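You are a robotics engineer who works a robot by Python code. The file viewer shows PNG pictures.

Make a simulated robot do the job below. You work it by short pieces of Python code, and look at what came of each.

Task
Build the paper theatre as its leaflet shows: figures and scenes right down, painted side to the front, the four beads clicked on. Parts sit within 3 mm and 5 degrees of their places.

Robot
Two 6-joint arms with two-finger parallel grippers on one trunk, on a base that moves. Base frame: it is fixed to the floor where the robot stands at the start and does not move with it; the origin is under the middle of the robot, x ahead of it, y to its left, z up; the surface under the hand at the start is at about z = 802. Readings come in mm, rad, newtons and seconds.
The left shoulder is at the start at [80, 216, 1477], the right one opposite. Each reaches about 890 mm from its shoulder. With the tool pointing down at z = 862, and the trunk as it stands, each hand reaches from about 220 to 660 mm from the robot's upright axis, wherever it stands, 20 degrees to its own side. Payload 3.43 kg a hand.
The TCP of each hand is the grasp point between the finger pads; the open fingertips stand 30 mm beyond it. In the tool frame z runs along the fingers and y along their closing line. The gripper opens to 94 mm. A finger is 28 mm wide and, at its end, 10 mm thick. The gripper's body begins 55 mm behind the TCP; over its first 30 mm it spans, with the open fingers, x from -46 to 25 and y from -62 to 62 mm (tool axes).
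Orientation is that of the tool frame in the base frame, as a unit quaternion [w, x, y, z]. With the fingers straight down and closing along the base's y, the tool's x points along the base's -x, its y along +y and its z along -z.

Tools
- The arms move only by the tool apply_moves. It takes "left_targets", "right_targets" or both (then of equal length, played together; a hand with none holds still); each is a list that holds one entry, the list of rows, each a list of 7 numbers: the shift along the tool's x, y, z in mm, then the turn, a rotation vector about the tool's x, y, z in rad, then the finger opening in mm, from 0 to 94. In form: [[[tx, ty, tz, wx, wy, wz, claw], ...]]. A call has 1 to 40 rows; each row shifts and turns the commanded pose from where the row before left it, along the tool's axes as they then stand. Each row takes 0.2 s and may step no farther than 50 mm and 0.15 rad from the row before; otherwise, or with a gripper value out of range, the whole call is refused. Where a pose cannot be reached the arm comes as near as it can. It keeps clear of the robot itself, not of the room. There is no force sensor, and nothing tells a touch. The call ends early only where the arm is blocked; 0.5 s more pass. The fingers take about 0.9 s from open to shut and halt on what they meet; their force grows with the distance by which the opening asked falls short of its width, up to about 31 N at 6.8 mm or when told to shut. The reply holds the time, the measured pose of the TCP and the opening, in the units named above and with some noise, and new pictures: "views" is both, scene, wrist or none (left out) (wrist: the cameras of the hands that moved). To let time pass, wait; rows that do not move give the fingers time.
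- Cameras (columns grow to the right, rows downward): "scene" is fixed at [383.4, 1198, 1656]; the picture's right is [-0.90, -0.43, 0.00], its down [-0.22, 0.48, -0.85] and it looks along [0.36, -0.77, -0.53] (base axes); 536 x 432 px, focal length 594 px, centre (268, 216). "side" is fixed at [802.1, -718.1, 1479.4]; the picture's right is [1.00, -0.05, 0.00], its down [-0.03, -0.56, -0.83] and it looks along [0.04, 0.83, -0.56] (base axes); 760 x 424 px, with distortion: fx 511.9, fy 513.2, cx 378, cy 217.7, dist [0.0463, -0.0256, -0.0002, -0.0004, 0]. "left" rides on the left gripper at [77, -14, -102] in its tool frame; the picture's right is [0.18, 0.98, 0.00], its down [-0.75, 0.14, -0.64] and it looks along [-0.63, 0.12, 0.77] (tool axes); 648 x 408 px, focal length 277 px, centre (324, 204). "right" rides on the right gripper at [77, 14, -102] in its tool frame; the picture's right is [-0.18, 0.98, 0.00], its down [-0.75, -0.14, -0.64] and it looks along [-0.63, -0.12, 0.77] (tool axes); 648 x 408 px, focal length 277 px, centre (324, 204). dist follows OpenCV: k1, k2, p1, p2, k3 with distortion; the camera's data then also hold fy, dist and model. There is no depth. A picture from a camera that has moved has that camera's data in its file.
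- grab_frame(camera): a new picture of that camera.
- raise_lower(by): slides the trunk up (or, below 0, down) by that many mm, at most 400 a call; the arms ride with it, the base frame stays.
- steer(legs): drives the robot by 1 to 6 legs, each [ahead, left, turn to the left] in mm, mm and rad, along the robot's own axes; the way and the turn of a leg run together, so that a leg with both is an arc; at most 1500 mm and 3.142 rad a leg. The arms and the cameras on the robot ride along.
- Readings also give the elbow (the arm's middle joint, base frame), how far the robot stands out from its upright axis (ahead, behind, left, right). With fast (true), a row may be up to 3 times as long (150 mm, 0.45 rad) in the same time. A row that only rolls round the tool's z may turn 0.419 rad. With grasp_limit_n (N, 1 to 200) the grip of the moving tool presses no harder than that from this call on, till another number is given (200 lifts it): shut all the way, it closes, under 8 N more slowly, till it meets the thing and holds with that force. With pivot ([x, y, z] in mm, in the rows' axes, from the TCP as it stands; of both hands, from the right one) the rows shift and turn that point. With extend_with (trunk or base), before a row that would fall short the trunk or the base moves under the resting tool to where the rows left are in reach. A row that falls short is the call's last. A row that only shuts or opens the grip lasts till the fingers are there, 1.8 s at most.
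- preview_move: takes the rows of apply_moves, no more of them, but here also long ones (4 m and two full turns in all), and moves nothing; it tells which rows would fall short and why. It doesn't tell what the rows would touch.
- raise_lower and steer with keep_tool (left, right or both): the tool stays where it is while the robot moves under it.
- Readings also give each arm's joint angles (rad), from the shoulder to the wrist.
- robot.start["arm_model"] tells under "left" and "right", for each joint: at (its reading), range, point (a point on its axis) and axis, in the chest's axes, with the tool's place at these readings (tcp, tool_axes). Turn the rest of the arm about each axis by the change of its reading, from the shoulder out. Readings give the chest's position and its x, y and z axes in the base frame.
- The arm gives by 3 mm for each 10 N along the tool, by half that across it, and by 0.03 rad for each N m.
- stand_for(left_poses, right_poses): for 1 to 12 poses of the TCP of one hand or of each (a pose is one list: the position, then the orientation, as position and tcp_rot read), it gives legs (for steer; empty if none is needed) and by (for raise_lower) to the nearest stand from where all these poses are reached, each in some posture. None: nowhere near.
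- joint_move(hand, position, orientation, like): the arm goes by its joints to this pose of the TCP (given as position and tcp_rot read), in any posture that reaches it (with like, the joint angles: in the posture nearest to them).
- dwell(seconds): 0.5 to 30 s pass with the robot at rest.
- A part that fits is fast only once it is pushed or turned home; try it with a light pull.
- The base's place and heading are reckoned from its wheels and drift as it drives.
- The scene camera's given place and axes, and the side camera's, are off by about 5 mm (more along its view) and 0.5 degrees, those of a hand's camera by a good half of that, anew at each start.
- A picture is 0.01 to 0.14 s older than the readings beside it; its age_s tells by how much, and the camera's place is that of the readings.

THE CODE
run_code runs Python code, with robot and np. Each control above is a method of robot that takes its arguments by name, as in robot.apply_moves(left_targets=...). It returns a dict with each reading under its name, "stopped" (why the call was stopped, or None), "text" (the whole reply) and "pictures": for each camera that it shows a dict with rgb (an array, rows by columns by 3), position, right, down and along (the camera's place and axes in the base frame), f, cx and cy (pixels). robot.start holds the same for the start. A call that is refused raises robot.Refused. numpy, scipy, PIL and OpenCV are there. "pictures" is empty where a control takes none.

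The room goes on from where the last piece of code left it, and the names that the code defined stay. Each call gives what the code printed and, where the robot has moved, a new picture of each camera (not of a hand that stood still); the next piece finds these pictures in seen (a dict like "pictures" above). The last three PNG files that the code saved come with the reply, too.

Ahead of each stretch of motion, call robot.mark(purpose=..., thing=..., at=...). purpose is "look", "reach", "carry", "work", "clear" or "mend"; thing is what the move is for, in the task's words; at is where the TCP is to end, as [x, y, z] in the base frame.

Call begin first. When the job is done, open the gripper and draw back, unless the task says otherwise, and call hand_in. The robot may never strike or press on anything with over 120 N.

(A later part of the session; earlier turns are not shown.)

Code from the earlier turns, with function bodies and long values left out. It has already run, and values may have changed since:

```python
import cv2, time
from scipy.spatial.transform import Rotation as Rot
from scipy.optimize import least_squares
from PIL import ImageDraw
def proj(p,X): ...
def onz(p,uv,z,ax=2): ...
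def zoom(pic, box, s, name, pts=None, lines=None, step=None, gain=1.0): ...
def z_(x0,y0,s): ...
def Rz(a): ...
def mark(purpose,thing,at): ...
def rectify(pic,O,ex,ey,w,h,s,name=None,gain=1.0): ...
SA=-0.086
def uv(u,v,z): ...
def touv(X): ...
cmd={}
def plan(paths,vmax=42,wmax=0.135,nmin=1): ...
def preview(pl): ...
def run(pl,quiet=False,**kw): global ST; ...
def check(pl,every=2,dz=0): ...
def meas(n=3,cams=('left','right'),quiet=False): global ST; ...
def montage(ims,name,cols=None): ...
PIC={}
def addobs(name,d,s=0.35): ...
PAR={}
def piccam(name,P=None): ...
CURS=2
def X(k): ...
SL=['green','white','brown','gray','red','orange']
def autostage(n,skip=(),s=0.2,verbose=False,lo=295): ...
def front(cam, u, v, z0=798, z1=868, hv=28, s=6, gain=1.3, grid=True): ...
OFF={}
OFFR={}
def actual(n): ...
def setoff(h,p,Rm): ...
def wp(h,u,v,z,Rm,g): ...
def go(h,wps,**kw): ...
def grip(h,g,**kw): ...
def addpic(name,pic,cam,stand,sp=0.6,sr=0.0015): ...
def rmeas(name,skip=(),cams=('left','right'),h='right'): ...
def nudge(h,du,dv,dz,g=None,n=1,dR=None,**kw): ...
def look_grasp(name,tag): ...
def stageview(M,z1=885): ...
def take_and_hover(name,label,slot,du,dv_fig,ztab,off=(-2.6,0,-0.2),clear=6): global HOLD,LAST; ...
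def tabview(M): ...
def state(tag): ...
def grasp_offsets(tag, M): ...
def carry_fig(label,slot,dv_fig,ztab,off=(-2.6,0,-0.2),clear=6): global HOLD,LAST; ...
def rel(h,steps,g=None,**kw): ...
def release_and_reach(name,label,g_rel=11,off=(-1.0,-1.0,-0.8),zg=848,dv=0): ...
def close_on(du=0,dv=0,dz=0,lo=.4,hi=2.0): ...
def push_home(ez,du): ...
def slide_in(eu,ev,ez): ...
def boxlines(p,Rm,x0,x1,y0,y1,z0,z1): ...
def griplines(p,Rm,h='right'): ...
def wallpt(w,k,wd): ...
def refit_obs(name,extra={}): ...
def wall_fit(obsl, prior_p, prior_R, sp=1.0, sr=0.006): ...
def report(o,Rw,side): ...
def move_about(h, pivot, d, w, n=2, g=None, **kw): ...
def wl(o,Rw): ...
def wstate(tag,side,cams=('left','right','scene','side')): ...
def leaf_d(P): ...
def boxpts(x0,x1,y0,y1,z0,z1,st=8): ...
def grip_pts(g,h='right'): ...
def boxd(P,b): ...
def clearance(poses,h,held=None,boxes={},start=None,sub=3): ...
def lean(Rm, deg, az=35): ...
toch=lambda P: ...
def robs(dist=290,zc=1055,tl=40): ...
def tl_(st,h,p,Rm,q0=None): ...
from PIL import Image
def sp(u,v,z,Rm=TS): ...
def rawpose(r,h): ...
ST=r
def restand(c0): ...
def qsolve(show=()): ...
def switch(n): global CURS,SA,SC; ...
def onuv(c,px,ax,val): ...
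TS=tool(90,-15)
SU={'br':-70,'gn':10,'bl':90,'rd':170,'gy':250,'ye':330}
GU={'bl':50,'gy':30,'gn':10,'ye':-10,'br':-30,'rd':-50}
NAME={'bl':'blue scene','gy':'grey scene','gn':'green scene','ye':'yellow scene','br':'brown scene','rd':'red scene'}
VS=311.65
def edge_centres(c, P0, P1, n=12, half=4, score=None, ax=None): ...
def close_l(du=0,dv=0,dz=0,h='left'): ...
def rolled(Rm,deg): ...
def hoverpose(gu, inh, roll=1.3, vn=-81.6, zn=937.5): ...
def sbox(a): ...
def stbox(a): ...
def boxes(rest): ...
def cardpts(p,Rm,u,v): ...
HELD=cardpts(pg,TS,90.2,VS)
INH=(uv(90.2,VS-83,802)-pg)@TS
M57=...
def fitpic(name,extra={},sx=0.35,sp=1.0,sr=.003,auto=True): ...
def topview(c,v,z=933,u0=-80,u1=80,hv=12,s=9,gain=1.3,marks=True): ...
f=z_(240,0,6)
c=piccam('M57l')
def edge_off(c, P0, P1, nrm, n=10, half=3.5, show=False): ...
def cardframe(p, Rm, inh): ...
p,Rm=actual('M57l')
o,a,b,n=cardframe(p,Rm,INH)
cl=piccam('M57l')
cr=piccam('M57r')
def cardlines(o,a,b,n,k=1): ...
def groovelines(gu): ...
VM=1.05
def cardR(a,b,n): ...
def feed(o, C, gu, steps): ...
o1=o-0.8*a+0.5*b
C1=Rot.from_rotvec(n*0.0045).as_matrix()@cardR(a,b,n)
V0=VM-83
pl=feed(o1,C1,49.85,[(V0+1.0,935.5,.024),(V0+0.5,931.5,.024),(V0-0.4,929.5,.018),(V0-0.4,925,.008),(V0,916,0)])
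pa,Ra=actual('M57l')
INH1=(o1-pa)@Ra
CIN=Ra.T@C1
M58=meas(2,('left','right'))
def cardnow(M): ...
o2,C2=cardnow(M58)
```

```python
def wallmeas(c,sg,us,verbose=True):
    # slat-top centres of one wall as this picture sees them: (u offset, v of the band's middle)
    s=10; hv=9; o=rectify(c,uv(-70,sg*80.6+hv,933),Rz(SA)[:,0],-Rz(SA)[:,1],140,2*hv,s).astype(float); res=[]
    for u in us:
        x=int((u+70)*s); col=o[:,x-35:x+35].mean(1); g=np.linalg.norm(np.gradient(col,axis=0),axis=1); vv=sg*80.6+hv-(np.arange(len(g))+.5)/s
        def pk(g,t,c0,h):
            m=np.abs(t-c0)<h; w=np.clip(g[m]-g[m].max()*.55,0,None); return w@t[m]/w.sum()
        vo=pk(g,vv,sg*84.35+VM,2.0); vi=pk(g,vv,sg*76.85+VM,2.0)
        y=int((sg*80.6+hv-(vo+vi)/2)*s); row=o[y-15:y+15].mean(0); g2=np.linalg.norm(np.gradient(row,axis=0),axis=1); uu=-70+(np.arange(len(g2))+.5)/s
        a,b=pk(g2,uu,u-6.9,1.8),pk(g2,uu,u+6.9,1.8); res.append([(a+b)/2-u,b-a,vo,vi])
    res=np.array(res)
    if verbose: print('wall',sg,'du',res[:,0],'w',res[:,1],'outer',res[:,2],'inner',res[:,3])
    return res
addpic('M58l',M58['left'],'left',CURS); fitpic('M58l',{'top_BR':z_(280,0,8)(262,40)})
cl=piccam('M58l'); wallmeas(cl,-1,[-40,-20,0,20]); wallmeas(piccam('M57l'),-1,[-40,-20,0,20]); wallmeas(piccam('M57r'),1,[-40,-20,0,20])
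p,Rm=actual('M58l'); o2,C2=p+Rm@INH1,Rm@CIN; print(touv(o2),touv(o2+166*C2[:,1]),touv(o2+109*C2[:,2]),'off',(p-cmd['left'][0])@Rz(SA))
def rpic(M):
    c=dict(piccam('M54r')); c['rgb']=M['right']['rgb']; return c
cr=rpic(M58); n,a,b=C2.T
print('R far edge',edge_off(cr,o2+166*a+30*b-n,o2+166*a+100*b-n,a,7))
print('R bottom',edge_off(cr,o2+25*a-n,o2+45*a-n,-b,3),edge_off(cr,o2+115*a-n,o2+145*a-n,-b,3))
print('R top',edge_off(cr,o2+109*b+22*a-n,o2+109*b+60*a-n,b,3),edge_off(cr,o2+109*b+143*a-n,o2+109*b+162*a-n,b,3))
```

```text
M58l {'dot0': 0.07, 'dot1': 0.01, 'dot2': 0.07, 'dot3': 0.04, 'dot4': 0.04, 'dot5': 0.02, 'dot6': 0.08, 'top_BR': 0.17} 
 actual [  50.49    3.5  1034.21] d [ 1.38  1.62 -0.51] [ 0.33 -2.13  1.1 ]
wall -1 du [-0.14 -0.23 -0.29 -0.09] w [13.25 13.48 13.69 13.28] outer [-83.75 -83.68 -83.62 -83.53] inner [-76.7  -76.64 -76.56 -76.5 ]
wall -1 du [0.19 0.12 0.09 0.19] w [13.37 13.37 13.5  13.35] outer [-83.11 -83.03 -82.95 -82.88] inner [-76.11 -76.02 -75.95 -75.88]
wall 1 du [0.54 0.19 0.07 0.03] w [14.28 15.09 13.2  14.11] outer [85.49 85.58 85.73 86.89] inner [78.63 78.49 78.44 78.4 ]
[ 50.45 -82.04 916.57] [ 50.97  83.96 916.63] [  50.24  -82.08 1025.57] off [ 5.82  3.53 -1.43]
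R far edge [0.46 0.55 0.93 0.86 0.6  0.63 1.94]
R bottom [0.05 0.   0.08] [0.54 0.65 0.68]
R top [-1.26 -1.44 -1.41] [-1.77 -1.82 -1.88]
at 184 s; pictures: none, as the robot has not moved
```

```python
mark('work','blue scene',uv(50,2,940))
rel('left',[(-.3,-.2,-14),(-.1,-.1,-25),(0,0,-26),(0,0,-18),(0,0,-8),(0,0,-4)])
M59=meas(2,('left','right','side'))
def seatcheck(M,gu,name='b.png'):
    cr=rpic(M); O=uv(gu-1,VM-83,823.4); n,a,b=Rz(SA).T
    print('top z right',932.4+edge_off(cr,O+109*b+22*a,O+109*b+60*a,b,4),'left',932.4+edge_off(cr,O+109*b+135*a,O+109*b+156*a,b,2))
    im=front(cr,gu-1,0,810,960,100,6); im.save(name)
seatcheck(M59,50)
zoom(M59['left'],(200,0,520,270),4,'a.png',gain=1.4)
o2,C2=cardnow(M59); print(touv(o2),touv(o2+166*C2[:,1]))
```

```text
left t 185.7 uvz [ 48.83   1.46 943.1 ] meas-cmd [4.55 1.79 2.46] mrad [ 2. -4.  3.] gap 0.9 q [-0.31  0.23  0.    1.42  0.21 -1.48  2.22] chest 1500.0
left uvz [ 49.17   0.8  942.64] meas-cmd [4.9  1.12 2.  ] mrad [ 3.8 -5.7  3.3] sd [0.3  0.74 0.46] gap 0.9 chest 1499.9
right uvz [-167.41  -21.61 1027.48] meas-cmd [ 0.07  2.54 -0.18] mrad [ 3.9 -0.3 -2.4] sd [0.48 0.43 0.06] gap 24.4 chest 1499.9
top z right [932.28 932.05 932.09 932.41] left [932.3  932.49]
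[ 49.14 -84.31 824.68] [ 49.89  81.69 825.35]
at 187 s; pictures: scene, left, side, b.png, a.png
```

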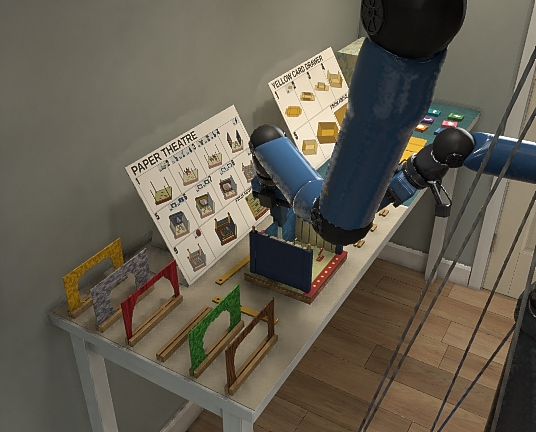

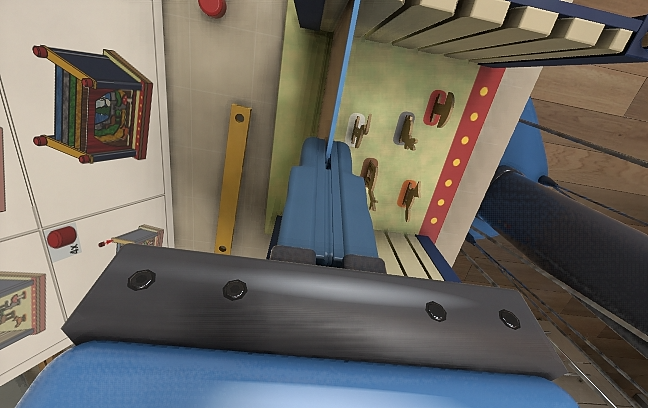

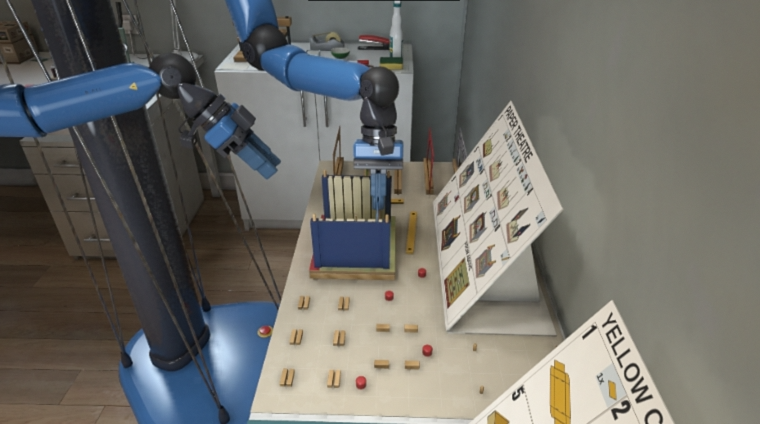

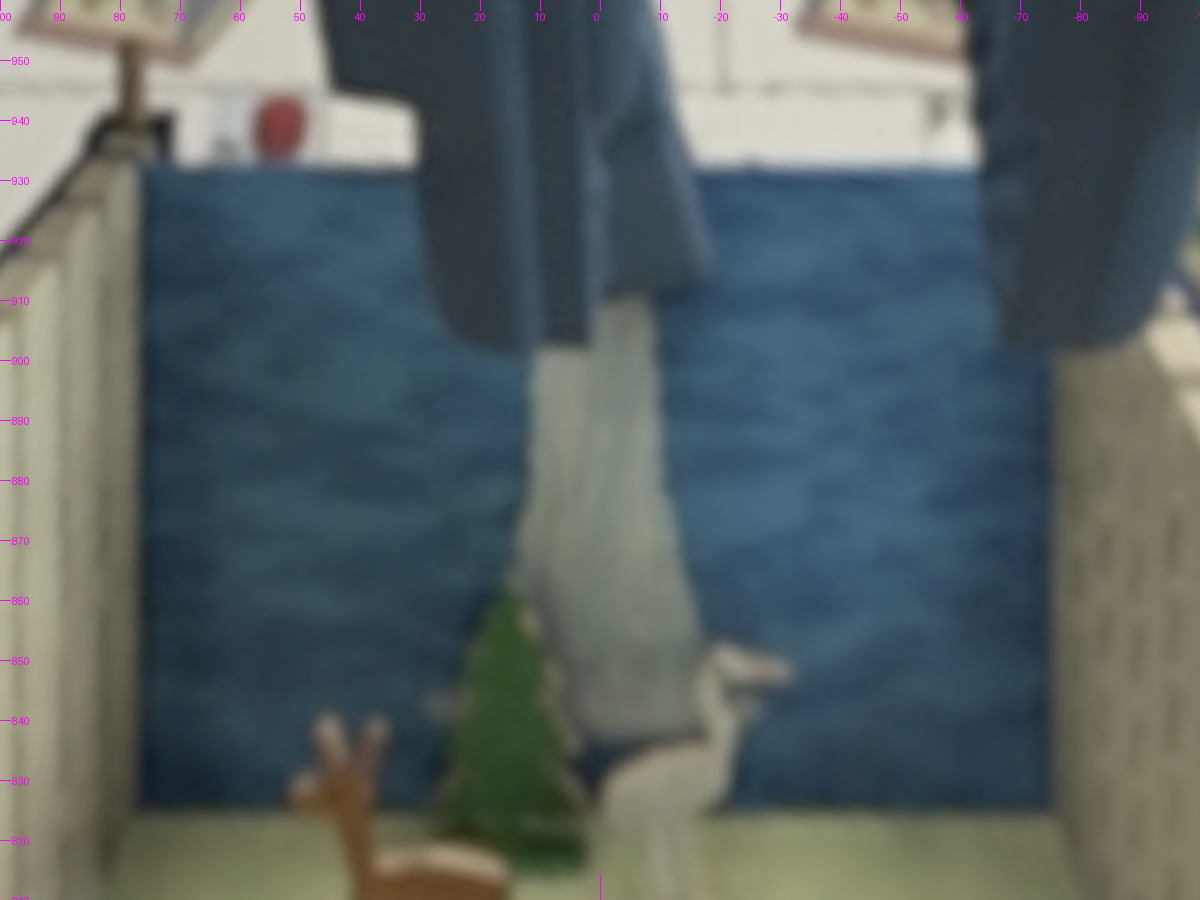

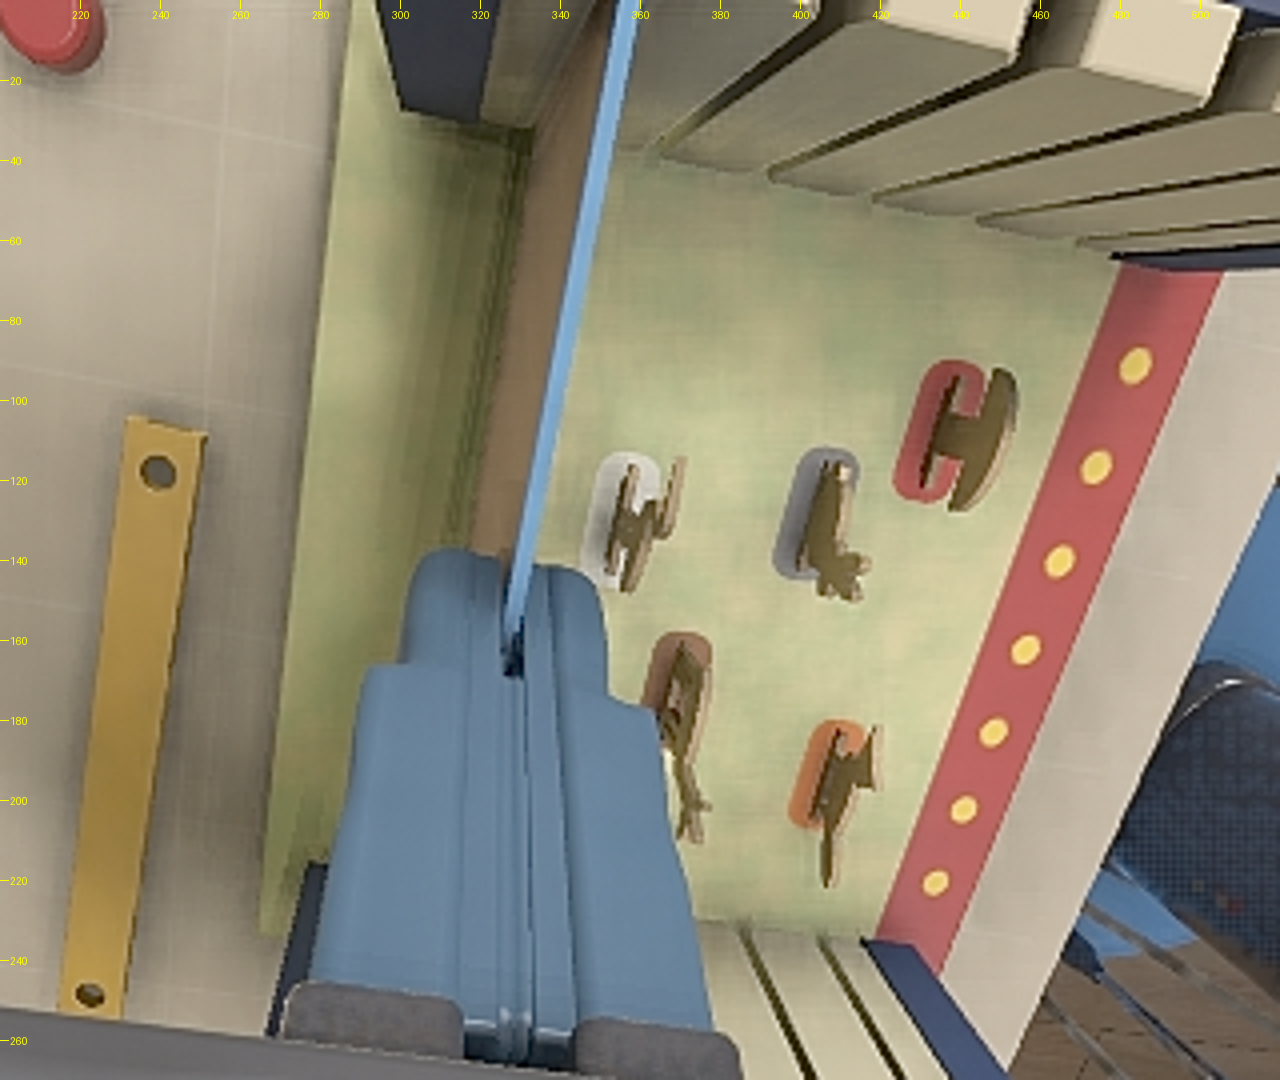

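```python
def release_and_reach(a,gu,off,go=True,mid=None):
    p0,R0_=cmd['left']
    mark('clear',NAME[CUR],uv(gu,2,990))
    run({'left':[(p0+[0,0,2.2],R0_,0),(p0+[0,0,2.2],R0_,9.5)]},quiet=True)
    print('gap',ST['left_finger_gap'])
    p1=cmd['left'][0]
    OFF['left']=Rz(SA)@np.array(off,float); OFFR['left']=Rot.from_rotvec(Rz(SA)@[.003,.002,.002]).as_matrix()
    su=SU[a]
    w=[(p1+[0,0,30],R0_,9.5),(p1+Rz(SA)@[0,8,48],R0_,10)]+(mid or [wp('left',(gu*.7+su*.3),170,1003,TS,18)])+[wp('left',su,VS-6,975,TS,18),wp('left',su,VS,948,TS,18),wp('left',su,VS,920.5,TS,18)]
    pl=plan({'left':w},vmax=42)
    B=boxes([k for k in REST if k!=a]); B['placed']=(gu+19,52,-83,83,823,932.4) if gu<50 else (200,201,0,1,0,1)
    clearance(pl['left'],'left',None,B)
    return pl
CUR='bl'; REST=['br','gn','rd','gy','ye']
pl=release_and_reach('gy',50,(7.5,3.9,0))
check(pl,2); t=preview(pl); print(t)
if t.startswith('every') and ST['left_finger_gap']>7:
    mark('reach','grey scene',uv(250,VS,920.5)); run(pl)
    M60=meas(2,('left',)); zoom(M60['left'],(0,0,648,280),2.5,'a.png',gain=1.3)
```

```text
gap 9.7
{'hand/leaflet': (49.3, 10), 'hand/wallL': (34.1, 2), 'hand/wallR': (58.1, 0), 'hand/BL': (20.6, 3), 'hand/rd': (51.4, 12), 'hand/ye': (51.3, 12)}
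left 0 [ 44.27  -0.33 966.99] tip [ 44.14  -8.22 938.04] q [-0.32  0.22  0.    1.5   0.21 -1.56  2.24] err 0.0 elb [ 189.42  179.09 -345.15]
left 2 [ 56.21  59.73 999.04] tip [ 56.13  51.85 970.1 ] q [-0.19  0.16  0.    1.68  0.23 -1.7   2.14] err 0.0 elb [ 173.    197.81 -351.4 ]
left 4 [  86.09  134.31 1002.65] tip [ 86.12 126.46 973.7 ] q [ 0.01  0.15  0.    1.71  0.25 -1.76  1.96] err 0.0 elb [ 170.61  216.27 -352.48]
left 6 [ 130.75  200.55 1001.88] tip [130.8  192.7  972.93] q [ 0.19  0.22  0.    1.61  0.27 -1.78  1.79] err 0.0 elb [ 194.38  237.24 -344.81]
left 8 [191.68 252.63 995.32] tip [191.73 244.78 966.36] q [ 0.31  0.38  0.    1.35  0.27 -1.72  1.64] err 0.0 elb [ 241.24  267.58 -322.06]
left 10 [242.5  303.98 970.41] tip [242.54 296.13 941.46] q [ 0.41  0.56  0.    0.99  0.26 -1.57  1.5 ] err 0.0 elb [ 285.22  304.76 -286.96]
left 12 [242.5  307.75 920.5 ] tip [242.54 299.9  891.55] q [ 0.42  0.62  0.    0.73  0.27 -1.37  1.44] err 0.0 elb [ 298.74  312.44 -274.19]
every row is in reach
left t 191.4 uvz [249.71 309.04 922.4 ] meas-cmd [7.21 1.29 1.9 ] mrad [1. 1. 3.] gap 17.8 q [ 0.42  0.65  0.    0.69  0.27 -1.36  1.44] chest 1499.0
left uvz [249.89 309.08 922.54] meas-cmd [7.39 1.33 2.04] mrad [2.3 1.5 2.7] sd [0.18 0.05 0.24] gap 17.8 chest 1499.0
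right uvz [-167.37  -21.89 1027.45] meas-cmd [ 0.11  2.26 -0.21] mrad [ 4.8 -0.2 -3.1] sd [0.   0.   0.05] gap 24.4 chest 1499.0
at 192 s; pictures: scene, left, side, a.png
```

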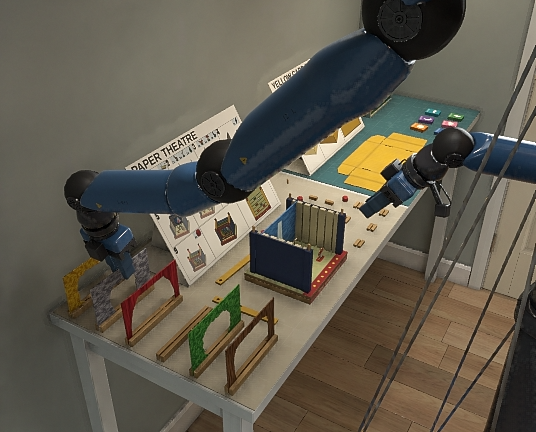

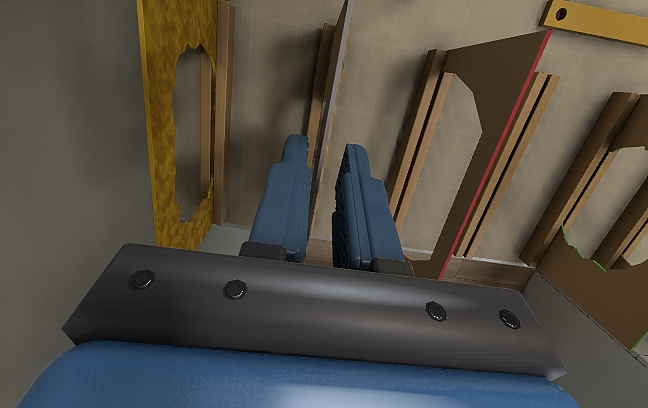

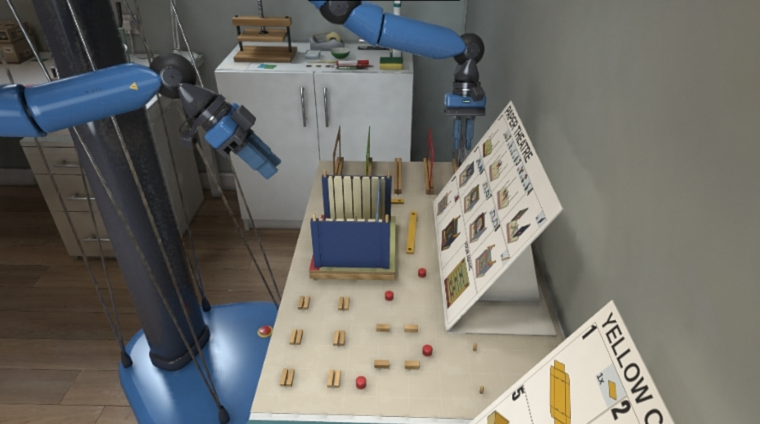

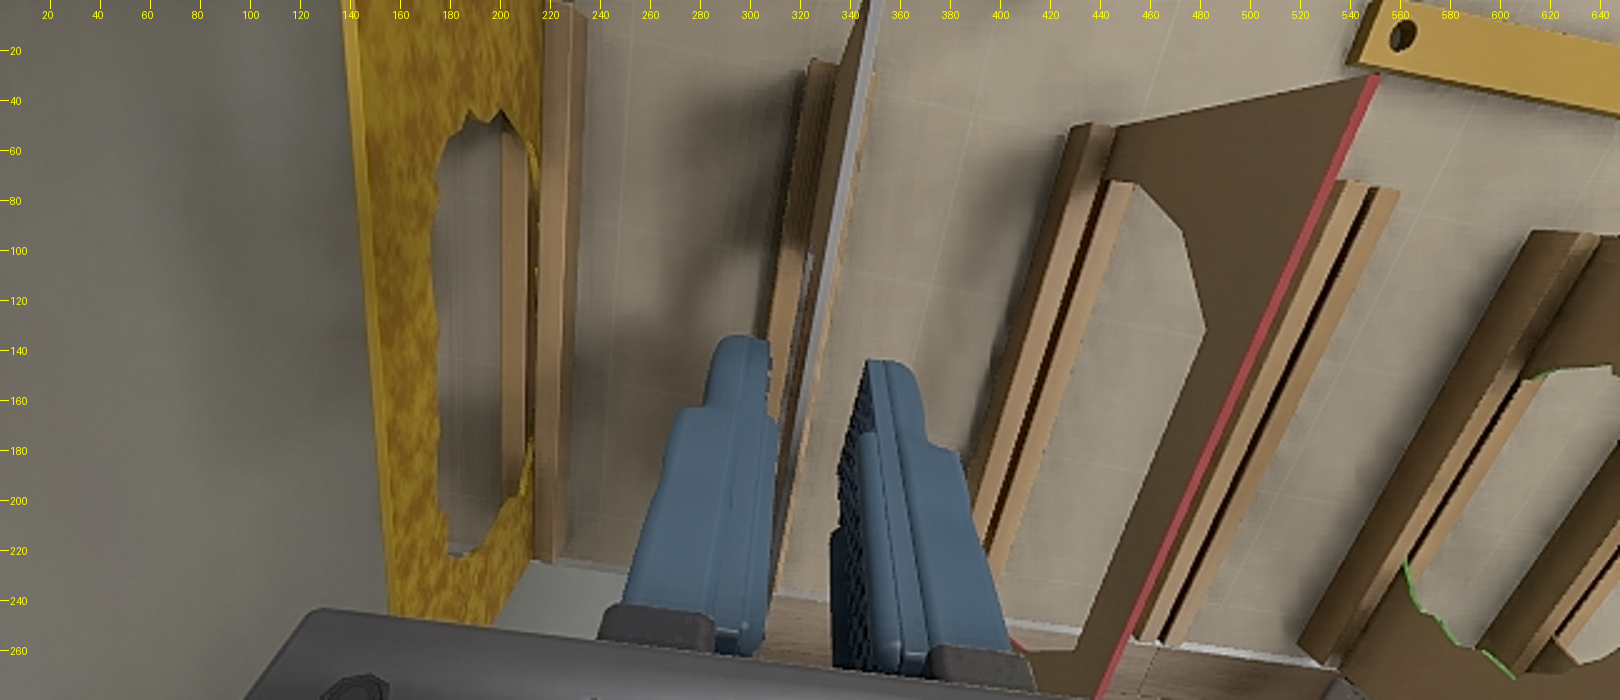

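```python
addpic('M60l',M60['left'],'left',CURS)
zoom(M60['left'],(530,0,590,45),14,'a.png',gain=1.3)
fitpic('M60l',{'rd_R':(550.1,29.9),'railB_h2':(561.2,14.0)},auto=False)
c=piccam('M60l')
print('grey top',252+edge_centres(c,uv(252,250,911),uv(252,295,911),6,3,score=lambda im:im[:,2]-.8*im[:,0]))
print('yellow top',328+edge_centres(c,uv(328,260,911),uv(328,350,911),6,4,score=lambda im:im[:,0]))
Sx=meas(3,('scene','side'),quiet=True)
cS=piccam('S'); cS['rgb']=Sx['scene']['rgb']; cD=piccam('D'); cD['rgb']=Sx['side']['rgb']
zoom(cS,(30,280,260,432),6,'b.png',gain=1.8,lines=[[uv(u,-200,0),uv(u,400,0)] for u in (380,400)])
zoom(cD,(440,180,700,424),5,'c.png',gain=1.8)
```

```text
M60l {'rd_R': 0.08, 'railB_h2': 0.08} 
 actual [249.71 310.   922.48] d [-0.17  0.92 -0.06] [-1.15  0.64 -0.04]
grey top [252.14 252.12 252.17 252.24 252.28 252.3 ]
yellow top [327.13 327.02 327.12 327.09 326.97 325.14]
at 194 s; pictures: scene, side, a.png, b.png, c.png
```

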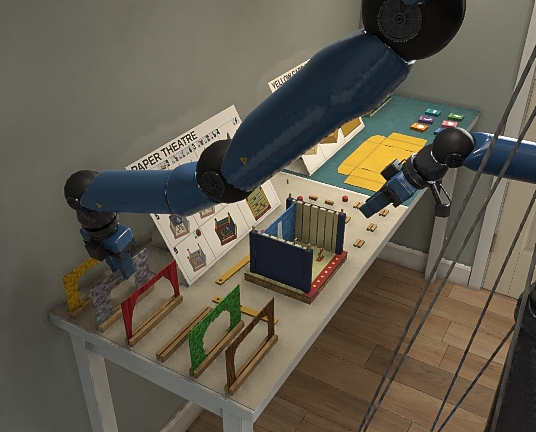

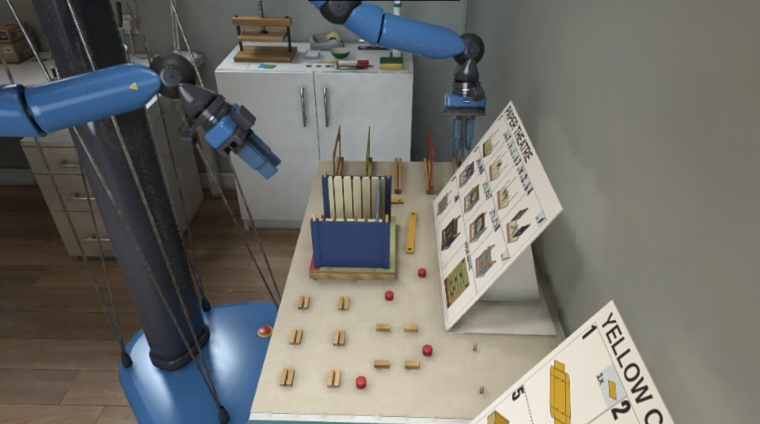

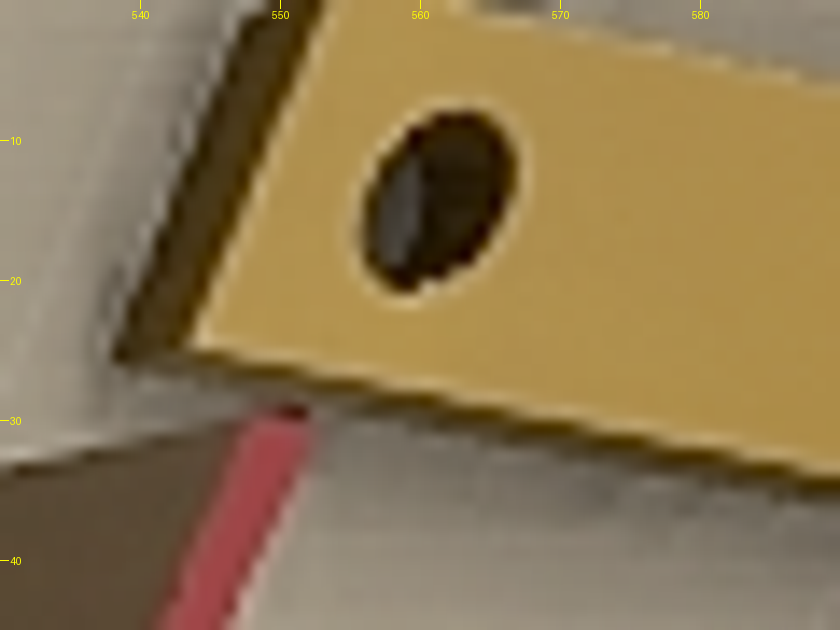

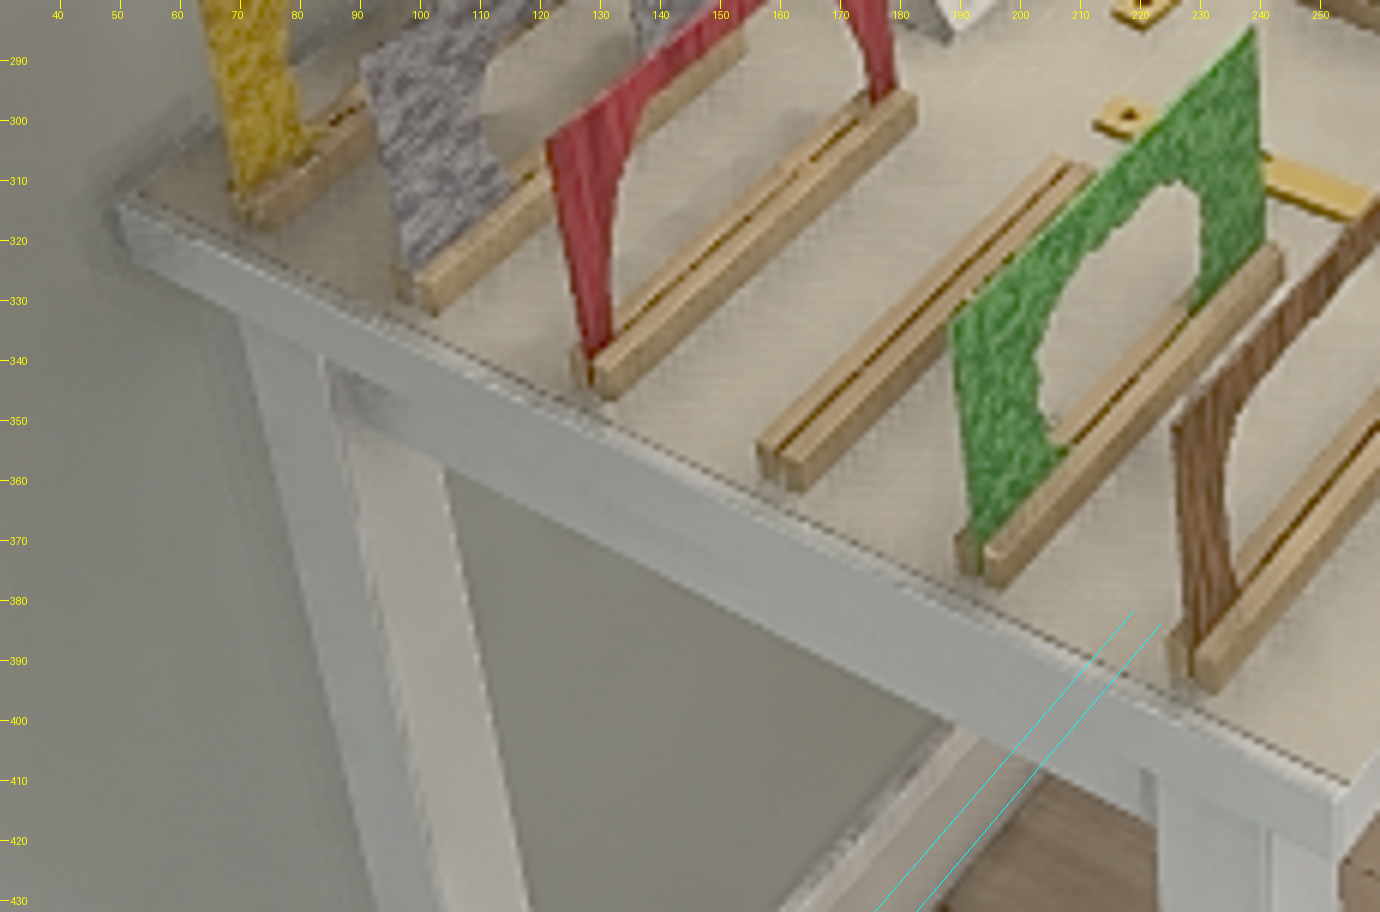

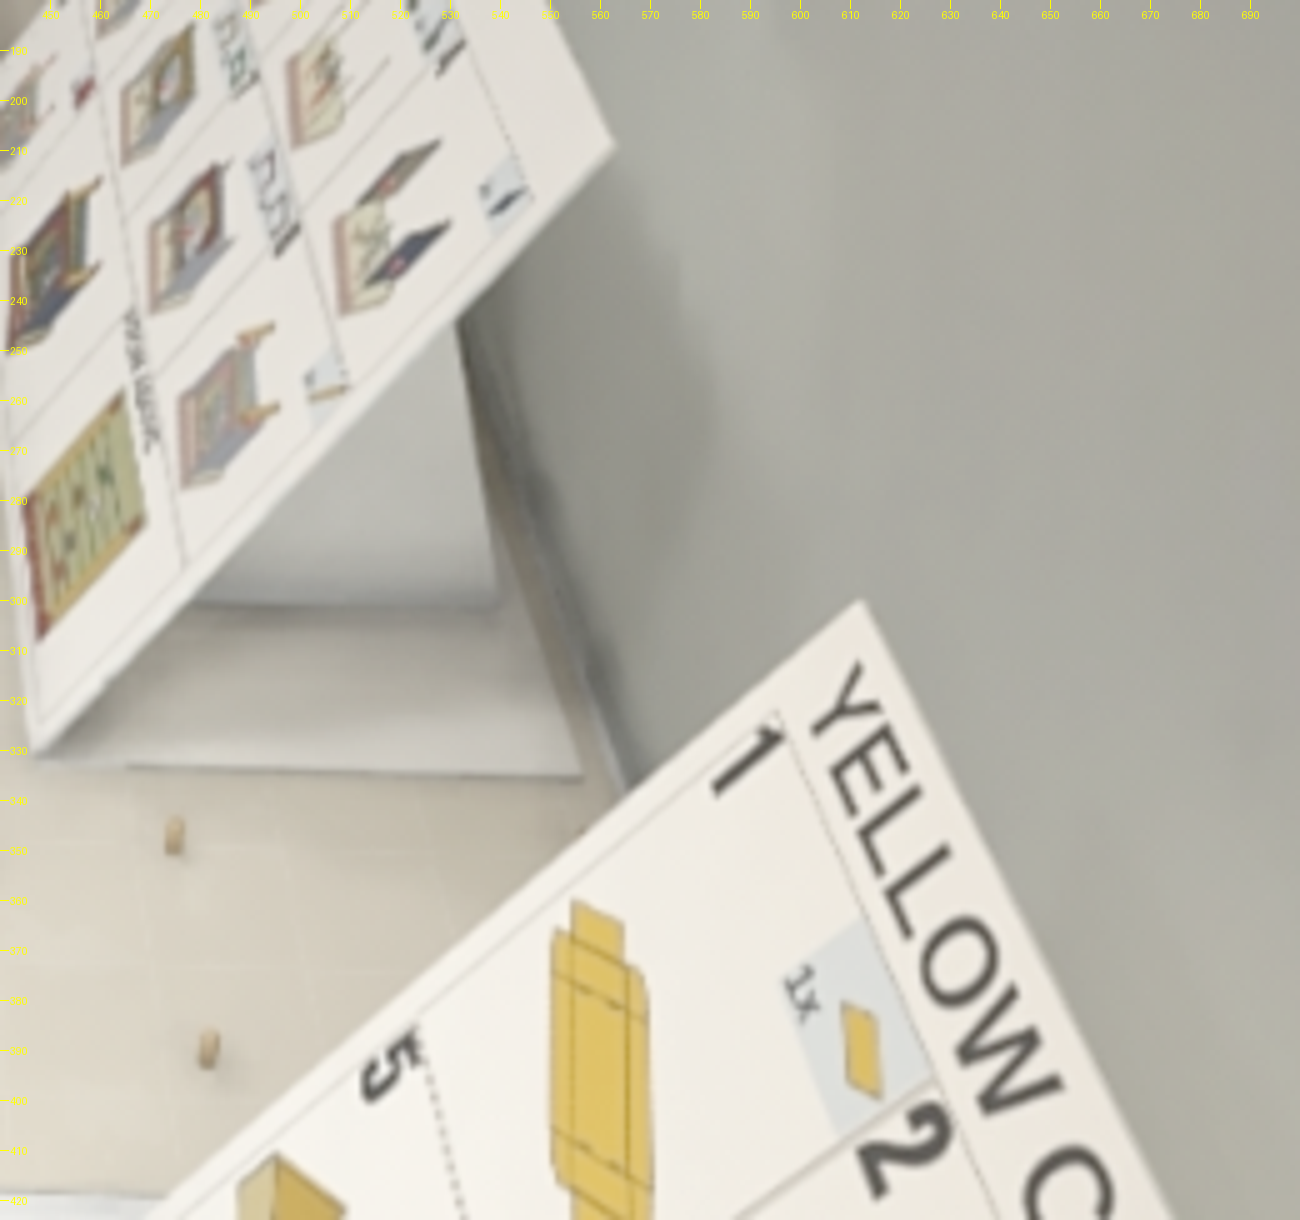

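```python
print('table corner',touv(onz(cS,(49.7,313.8),802)),'skirting foot',touv(onz(cS,(30+935/6,280+910/6),0)),touv(onz(cS,(30+1045/6,280+780/6),0)))
def close2(du,dv,dz):
    p,Rm=cmd['left']; p=p+Rz(SA)@[du,dv,dz]
    run({'left':[(p,Rm,10),(p,Rm,0)]}); return .4<ST['left_finger_gap']<2
def carry(a,pg,vs,via,offh=(5.3,3.6,-1.6),offr=(0.0,-.003,.0075),zn=937.5,Rg=None):
    global HELD,INH,CUR
    Rg=TS if Rg is None else Rg
    gu=GU[a]; HELD=cardpts(pg,TS,touv(pg)[0],vs); INH=(uv(touv(pg)[0],vs-83,802.6)-pg)@TS
    p0,R0_=cmd['left']
    OFF['left']=Rz(SA)@np.array(offh,float); OFFR['left']=Rot.from_rotvec(Rz(SA)@np.array(offr)).as_matrix()
    hp,hR=hoverpose(gu-.15,INH,vn=VM-83+1,zn=zn)
    k=1 if gu>-20 else .6
    w=[(p0+[0,0,27],R0_,0)]+via+[wp('left',gu-3*k,205,1064,lean(TS,4,0),0),wp('left',gu-4*k,100,1069,lean(hR,2,0),0),wp('left',*touv(hp),hR,0)]
    pl=plan({'left':w},vmax=38); CUR=a
    clearance(pl['left'],'left',HELD,boxes([k for k in REST if k!=a]))
    return pl,hp
ok=close2(0.3,1.2,-1.8)
M61=meas(2,('left',)); addpic('M61l',M61['left'],'left',CURS)
zoom(M61['left'],(530,0,590,45),14,'a.png',gain=1.3,pts=None)
pl,hp=carry('gy',uv(250,311.2,920.7),311.3,[wp('left',249,311,1005,TS,0),wp('left',228,306,1046,TS,0),wp('left',130,280,1054,lean(TS,3,0),0)])
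check(pl,1); print(preview(pl))
```

```text
table corner [379.39 409.31 802.  ] skirting foot [372.33  32.47   0.  ] [372.15 -70.79   0.  ]
left t 194.6 uvz [249.05 309.89 920.4 ] meas-cmd [6.25 0.94 1.7 ] mrad [1. 1. 3.] gap 1.1 q [ 0.42  0.65  0.    0.68  0.27 -1.35  1.43] chest 1499.0
left uvz [249.89 310.08 920.34] meas-cmd [7.09 1.13 1.64] mrad [ 2.  -1.2  1.4] sd [0.85 0.22 0.07] gap 1.1 chest 1499.0
right uvz [-167.27  -21.88 1027.4 ] meas-cmd [ 0.21  2.27 -0.26] mrad [ 2.9  0.  -3.7] sd [0. 0. 0.] gap 24.4 chest 1499.0
{'hand/leaflet': (53.4, 1), 'hand/rd': (58.9, 0), 'held/leaflet': (33.0, 4), 'held/wallL': (7.5, 16), 'held/wallR': (3.9, 16), 'held/BL': (31.7, 11), 'held/BR': (35.2, 16), 'held/gn': (40.9, 10), 'held/rd': (19.8, 5)}
left 0 [242.8  308.95 940.43] tip [242.84 301.1  911.48] q [ 0.42  0.59  0.    0.85  0.27 -1.46  1.46] err 0.0 elb [ 291.07  309.59 -281.11]
left 1 [242.45 308.36 976.64] tip [242.5  300.51 947.68] q [ 0.42  0.56  0.    1.01  0.26 -1.59  1.5 ] err 0.0 elb [ 283.55  305.99 -287.76]
left 2 [ 240.38  306.63 1012.7 ] tip [240.43 298.78 983.75] q [ 0.41  0.54  0.    1.15  0.27 -1.71  1.53] err 0.0 elb [ 279.88  303.66 -291.04]
left 3 [ 223.94  302.91 1044.15] tip [ 223.98  295.06 1015.19] q [ 0.41  0.5   0.    1.33  0.27 -1.83  1.57] err 0.0 elb [ 267.78  297.25 -300.81]
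left 4 [ 189.39  295.06 1050.12] tip [ 189.86  287.2  1021.17] q [ 0.4   0.39  0.    1.52  0.28 -1.89  1.6 ] err 0.0 elb [ 238.12  282.33 -320.9 ]
left 5 [ 154.28  286.41 1051.98] tip [ 155.42  278.54 1023.05] q [ 0.38  0.28  0.    1.68  0.28 -1.92  1.63] err 0.0 elb [ 206.21  266.77 -337.49]
left 6 [ 119.98  275.08 1054.24] tip [ 121.55  267.23 1025.33] q [ 0.36  0.19  0.    1.83  0.29 -1.95  1.66] err 0.0 elb [ 176.28  251.97 -349.09]
left 7 [  86.97  260.54 1057.36] tip [  88.67  252.71 1028.44] q [ 0.32  0.1   0.    1.95  0.29 -1.97  1.7 ] err 0.0 elb [ 149.05  238.76 -356.61]
left 8 [  55.46  243.01 1060.48] tip [  57.26  235.21 1031.57] q [ 0.27  0.02  0.    2.05  0.28 -1.98  1.76] err 0.0 elb [ 122.97  227.53 -361.25]
left 9 [  28.54  219.29 1063.8 ] tip [  30.41  211.51 1034.88] q [ 0.19 -0.04  0.    2.13  0.27 -1.97  1.83] err 0.0 elb [ 101.99  219.86 -363.32]
left 10 [  21.37  184.77 1066.88] tip [  23.18  177.05 1037.95] q [ 0.07 -0.03  0.    2.13  0.25 -1.96  1.94] err 0.0 elb [ 104.39  217.49 -363.19]
left 11 [  20.93  148.63 1069.1 ] tip [  22.38  141.16 1040.08] q [-0.04  0.01  0.    2.1   0.23 -1.96  2.04] err 0.0 elb [ 119.1   214.27 -361.89]
left 12 [  20.72  112.44 1070.42] tip [  21.76  105.24 1041.32] q [-0.13  0.06  0.    2.05  0.21 -1.95  2.13] err 0.0 elb [ 136.6   208.   -359.47]
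left 13 [  20.9    76.24 1070.03] tip [  21.59   69.19 1040.88] q [-0.22  0.11  0.    1.98  0.2  -1.94  2.21] err 0.0 elb [ 154.34  198.96 -355.89]
left 14 [  22.1    40.22 1066.54] tip [  22.43   33.2  1037.37] q [-0.29  0.17  0.    1.9   0.19 -1.91  2.28] err 0.0 elb [ 172.13  187.78 -350.98]
left 15 [  23.59   11.64 1062.04] tip [  23.62    4.58 1032.88] q [-0.34  0.21  0.    1.82  0.19 -1.87  2.32] err 0.0 elb [ 186.24  177.63 -345.99]
left 16 [  24.55   -4.35 1059.05] tip [  24.41  -11.46 1029.9 ] q [-0.37  0.24  0.    1.77  0.19 -1.85  2.34] err 0.0 elb [ 194.12  171.5  -342.73]
every row is in reach
at 196 s; pictures: scene, left, side, a.png
```

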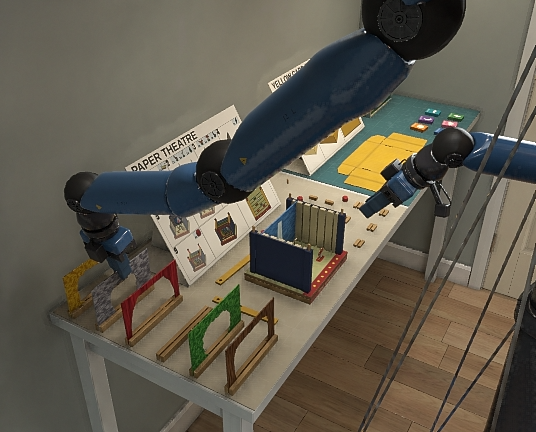

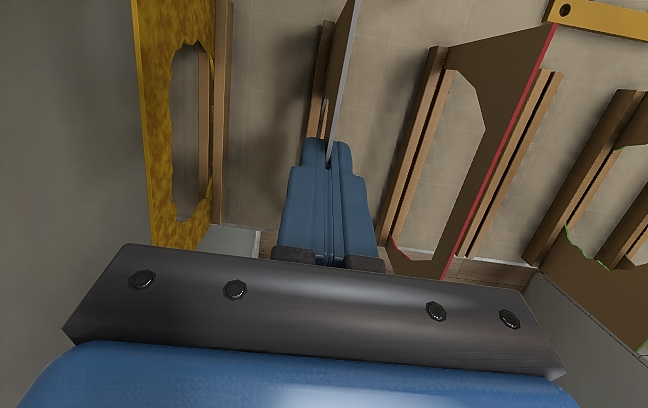

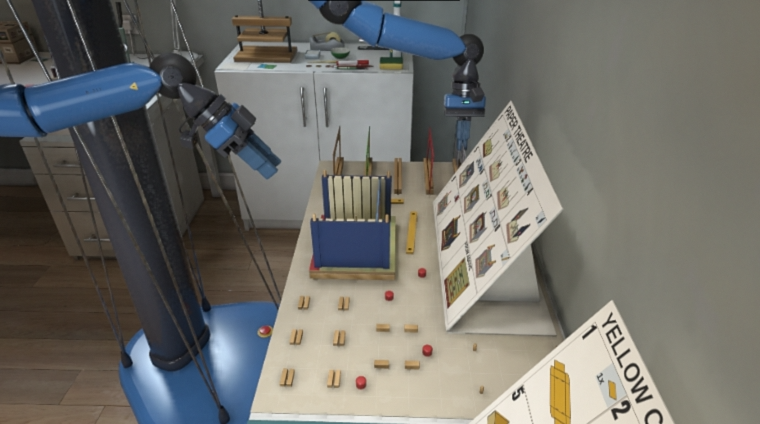

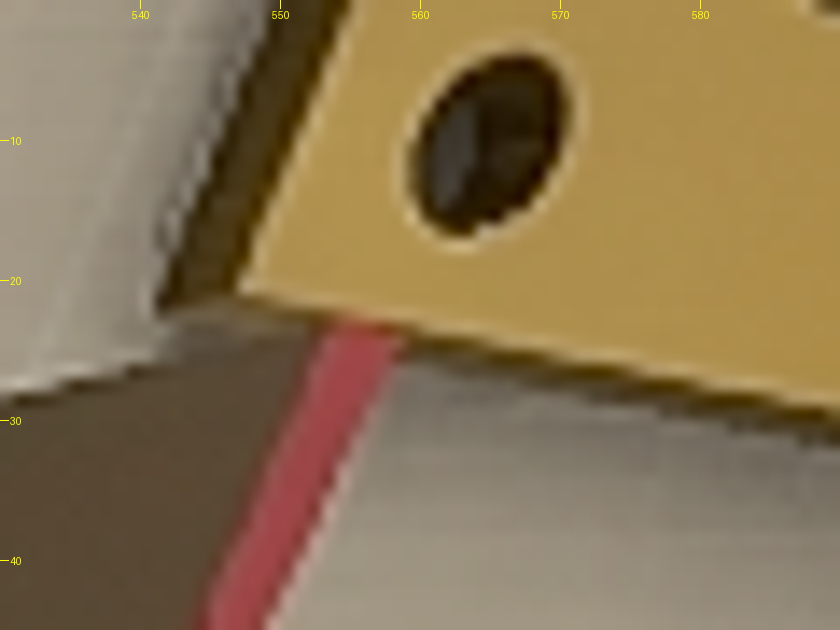

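```python
fitpic('M61l',{'rd_R':z_(530,0,14)(368,327),'railB_h2':z_(530,0,14)(489,144)},auto=False)
pg=actual('M61l')[0]
pl,hp=carry('gy',pg,311.5,[wp('left',249,311,1005,TS,0),wp('left',228,306,1046,TS,0),wp('left',130,280,1054,lean(TS,3,0),0)])
mark('carry','grey scene',hp); run(pl)
def dowelpx(c,k):
    # tip of a dowel: compare with the view stored for the blue scene
    return proj(c,X(k))[0]
def hover_meas(nm):
    M=meas(3,('left','right'),quiet=True); addpic(nm,M['left'],'left',CURS); fitpic(nm)
    cl=piccam(nm); cr=rpic(M); gu=GU[CUR]
    us=[u for u in [-40,-20,0,20,40] if not (-24<u-gu<12) and u<gu+60]
    W=wallmeas(cl,-1,us)
    p,Rm=actual(nm); o,a,b,n=cardframe(p,Rm,INH)
    print('model near',touv(o),'far',touv(o+166*a),'lean',b@Rz(SA)*1000,'off',(p-cmd['left'][0])@Rz(SA))
    print('R far edge',edge_off(cr,o+166*a+8*b-n,o+166*a+100*b-n,a))
    print('R bottom',edge_off(cr,o+25*a-n,o+70*a-n,-b,5),edge_off(cr,o+125*a-n,o+155*a-n,-b,4))
    print('L near edge',edge_off(cl,o+3*b+n,o+40*b+n,-a,5))
    print('L bottom (as u)',edge_off(cl,o+12*a+n,o+75*a+n,n,6,2))
    zoom(cl,(270,0,410,70),10,'a.png',lines=cardlines(o,a,b,n)+groovelines(gu),gain=1.4)
    im=front(cr,gu-1,0,905,1060,110,6); d=ImageDraw.Draw(im)
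    q=[touv(x) for x in cardlines(o,a,b,n,-1)[0]]; d.line([((110-x[1])*6,(1060-x[2])*6) for x in q],fill=(0,255,255)); im.save('b.png')
    return M,(o,a,b,n),W
M62,(o,a,b,n),W=hover_meas('M62l')
```

```text
M61l {'rd_R': 0.14, 'railB_h2': 0.15} 
 actual [249.47 311.72 920.26] d [-0.42  1.65 -0.08] [-2.21  1.58 -0.22]
{'hand/leaflet': (53.3, 1), 'hand/rd': (58.9, 0), 'held/leaflet': (33.5, 4), 'held/wallL': (7.5, 16), 'held/wallR': (3.9, 16), 'held/BL': (31.6, 11), 'held/BR': (35.2, 16), 'held/gn': (41.1, 10), 'held/rd': (22.2, 5)}
left t 199.8 uvz [  30.63   -2.13 1057.6 ] meas-cmd [ 6.08  1.89 -1.02] mrad [ 3. -0.  5.] gap 1.1 q [-0.36  0.25  0.    1.75  0.19 -1.85  2.33] chest 1499.0
M62l {'dot0': 0.06, 'dot1': 0.03, 'dot2': 0.01, 'dot3': 0.01, 'dot4': 0.01, 'dot5': 0.05, 'dot6': 0.04} 
 actual [  31.33   -2.33 1055.91] d [ 0.21 -0.04 -0.41] [ 0.16 -0.84  1.19]
wall -1 du [-0.83 -0.76 -0.87] w [13.56 13.47 13.76] outer [-83.91 -83.86 -83.79] inner [-76.88 -76.82 -76.77]
model near [ 31.02 -82.29 936.  ] far [ 31.17  83.65 940.57] lean [  1.98 -27.5  999.62] off [ 6.78  1.69 -2.71]
R far edge [0.68 0.58 0.52 0.64 0.4  0.45 0.71 0.59 0.48 0.35]
R bottom [1.09 1.04 1.04 0.88 0.51] [ 0.76  0.77  0.78 -0.07]
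L near edge [ 3.33  2.43  1.15  0.02 -0.57]
L bottom (as u) [-0.15 -0.11 -0.12 -0.19 -0.18  0.03]
at 201 s; pictures: scene, left, side, a.png, b.png
```

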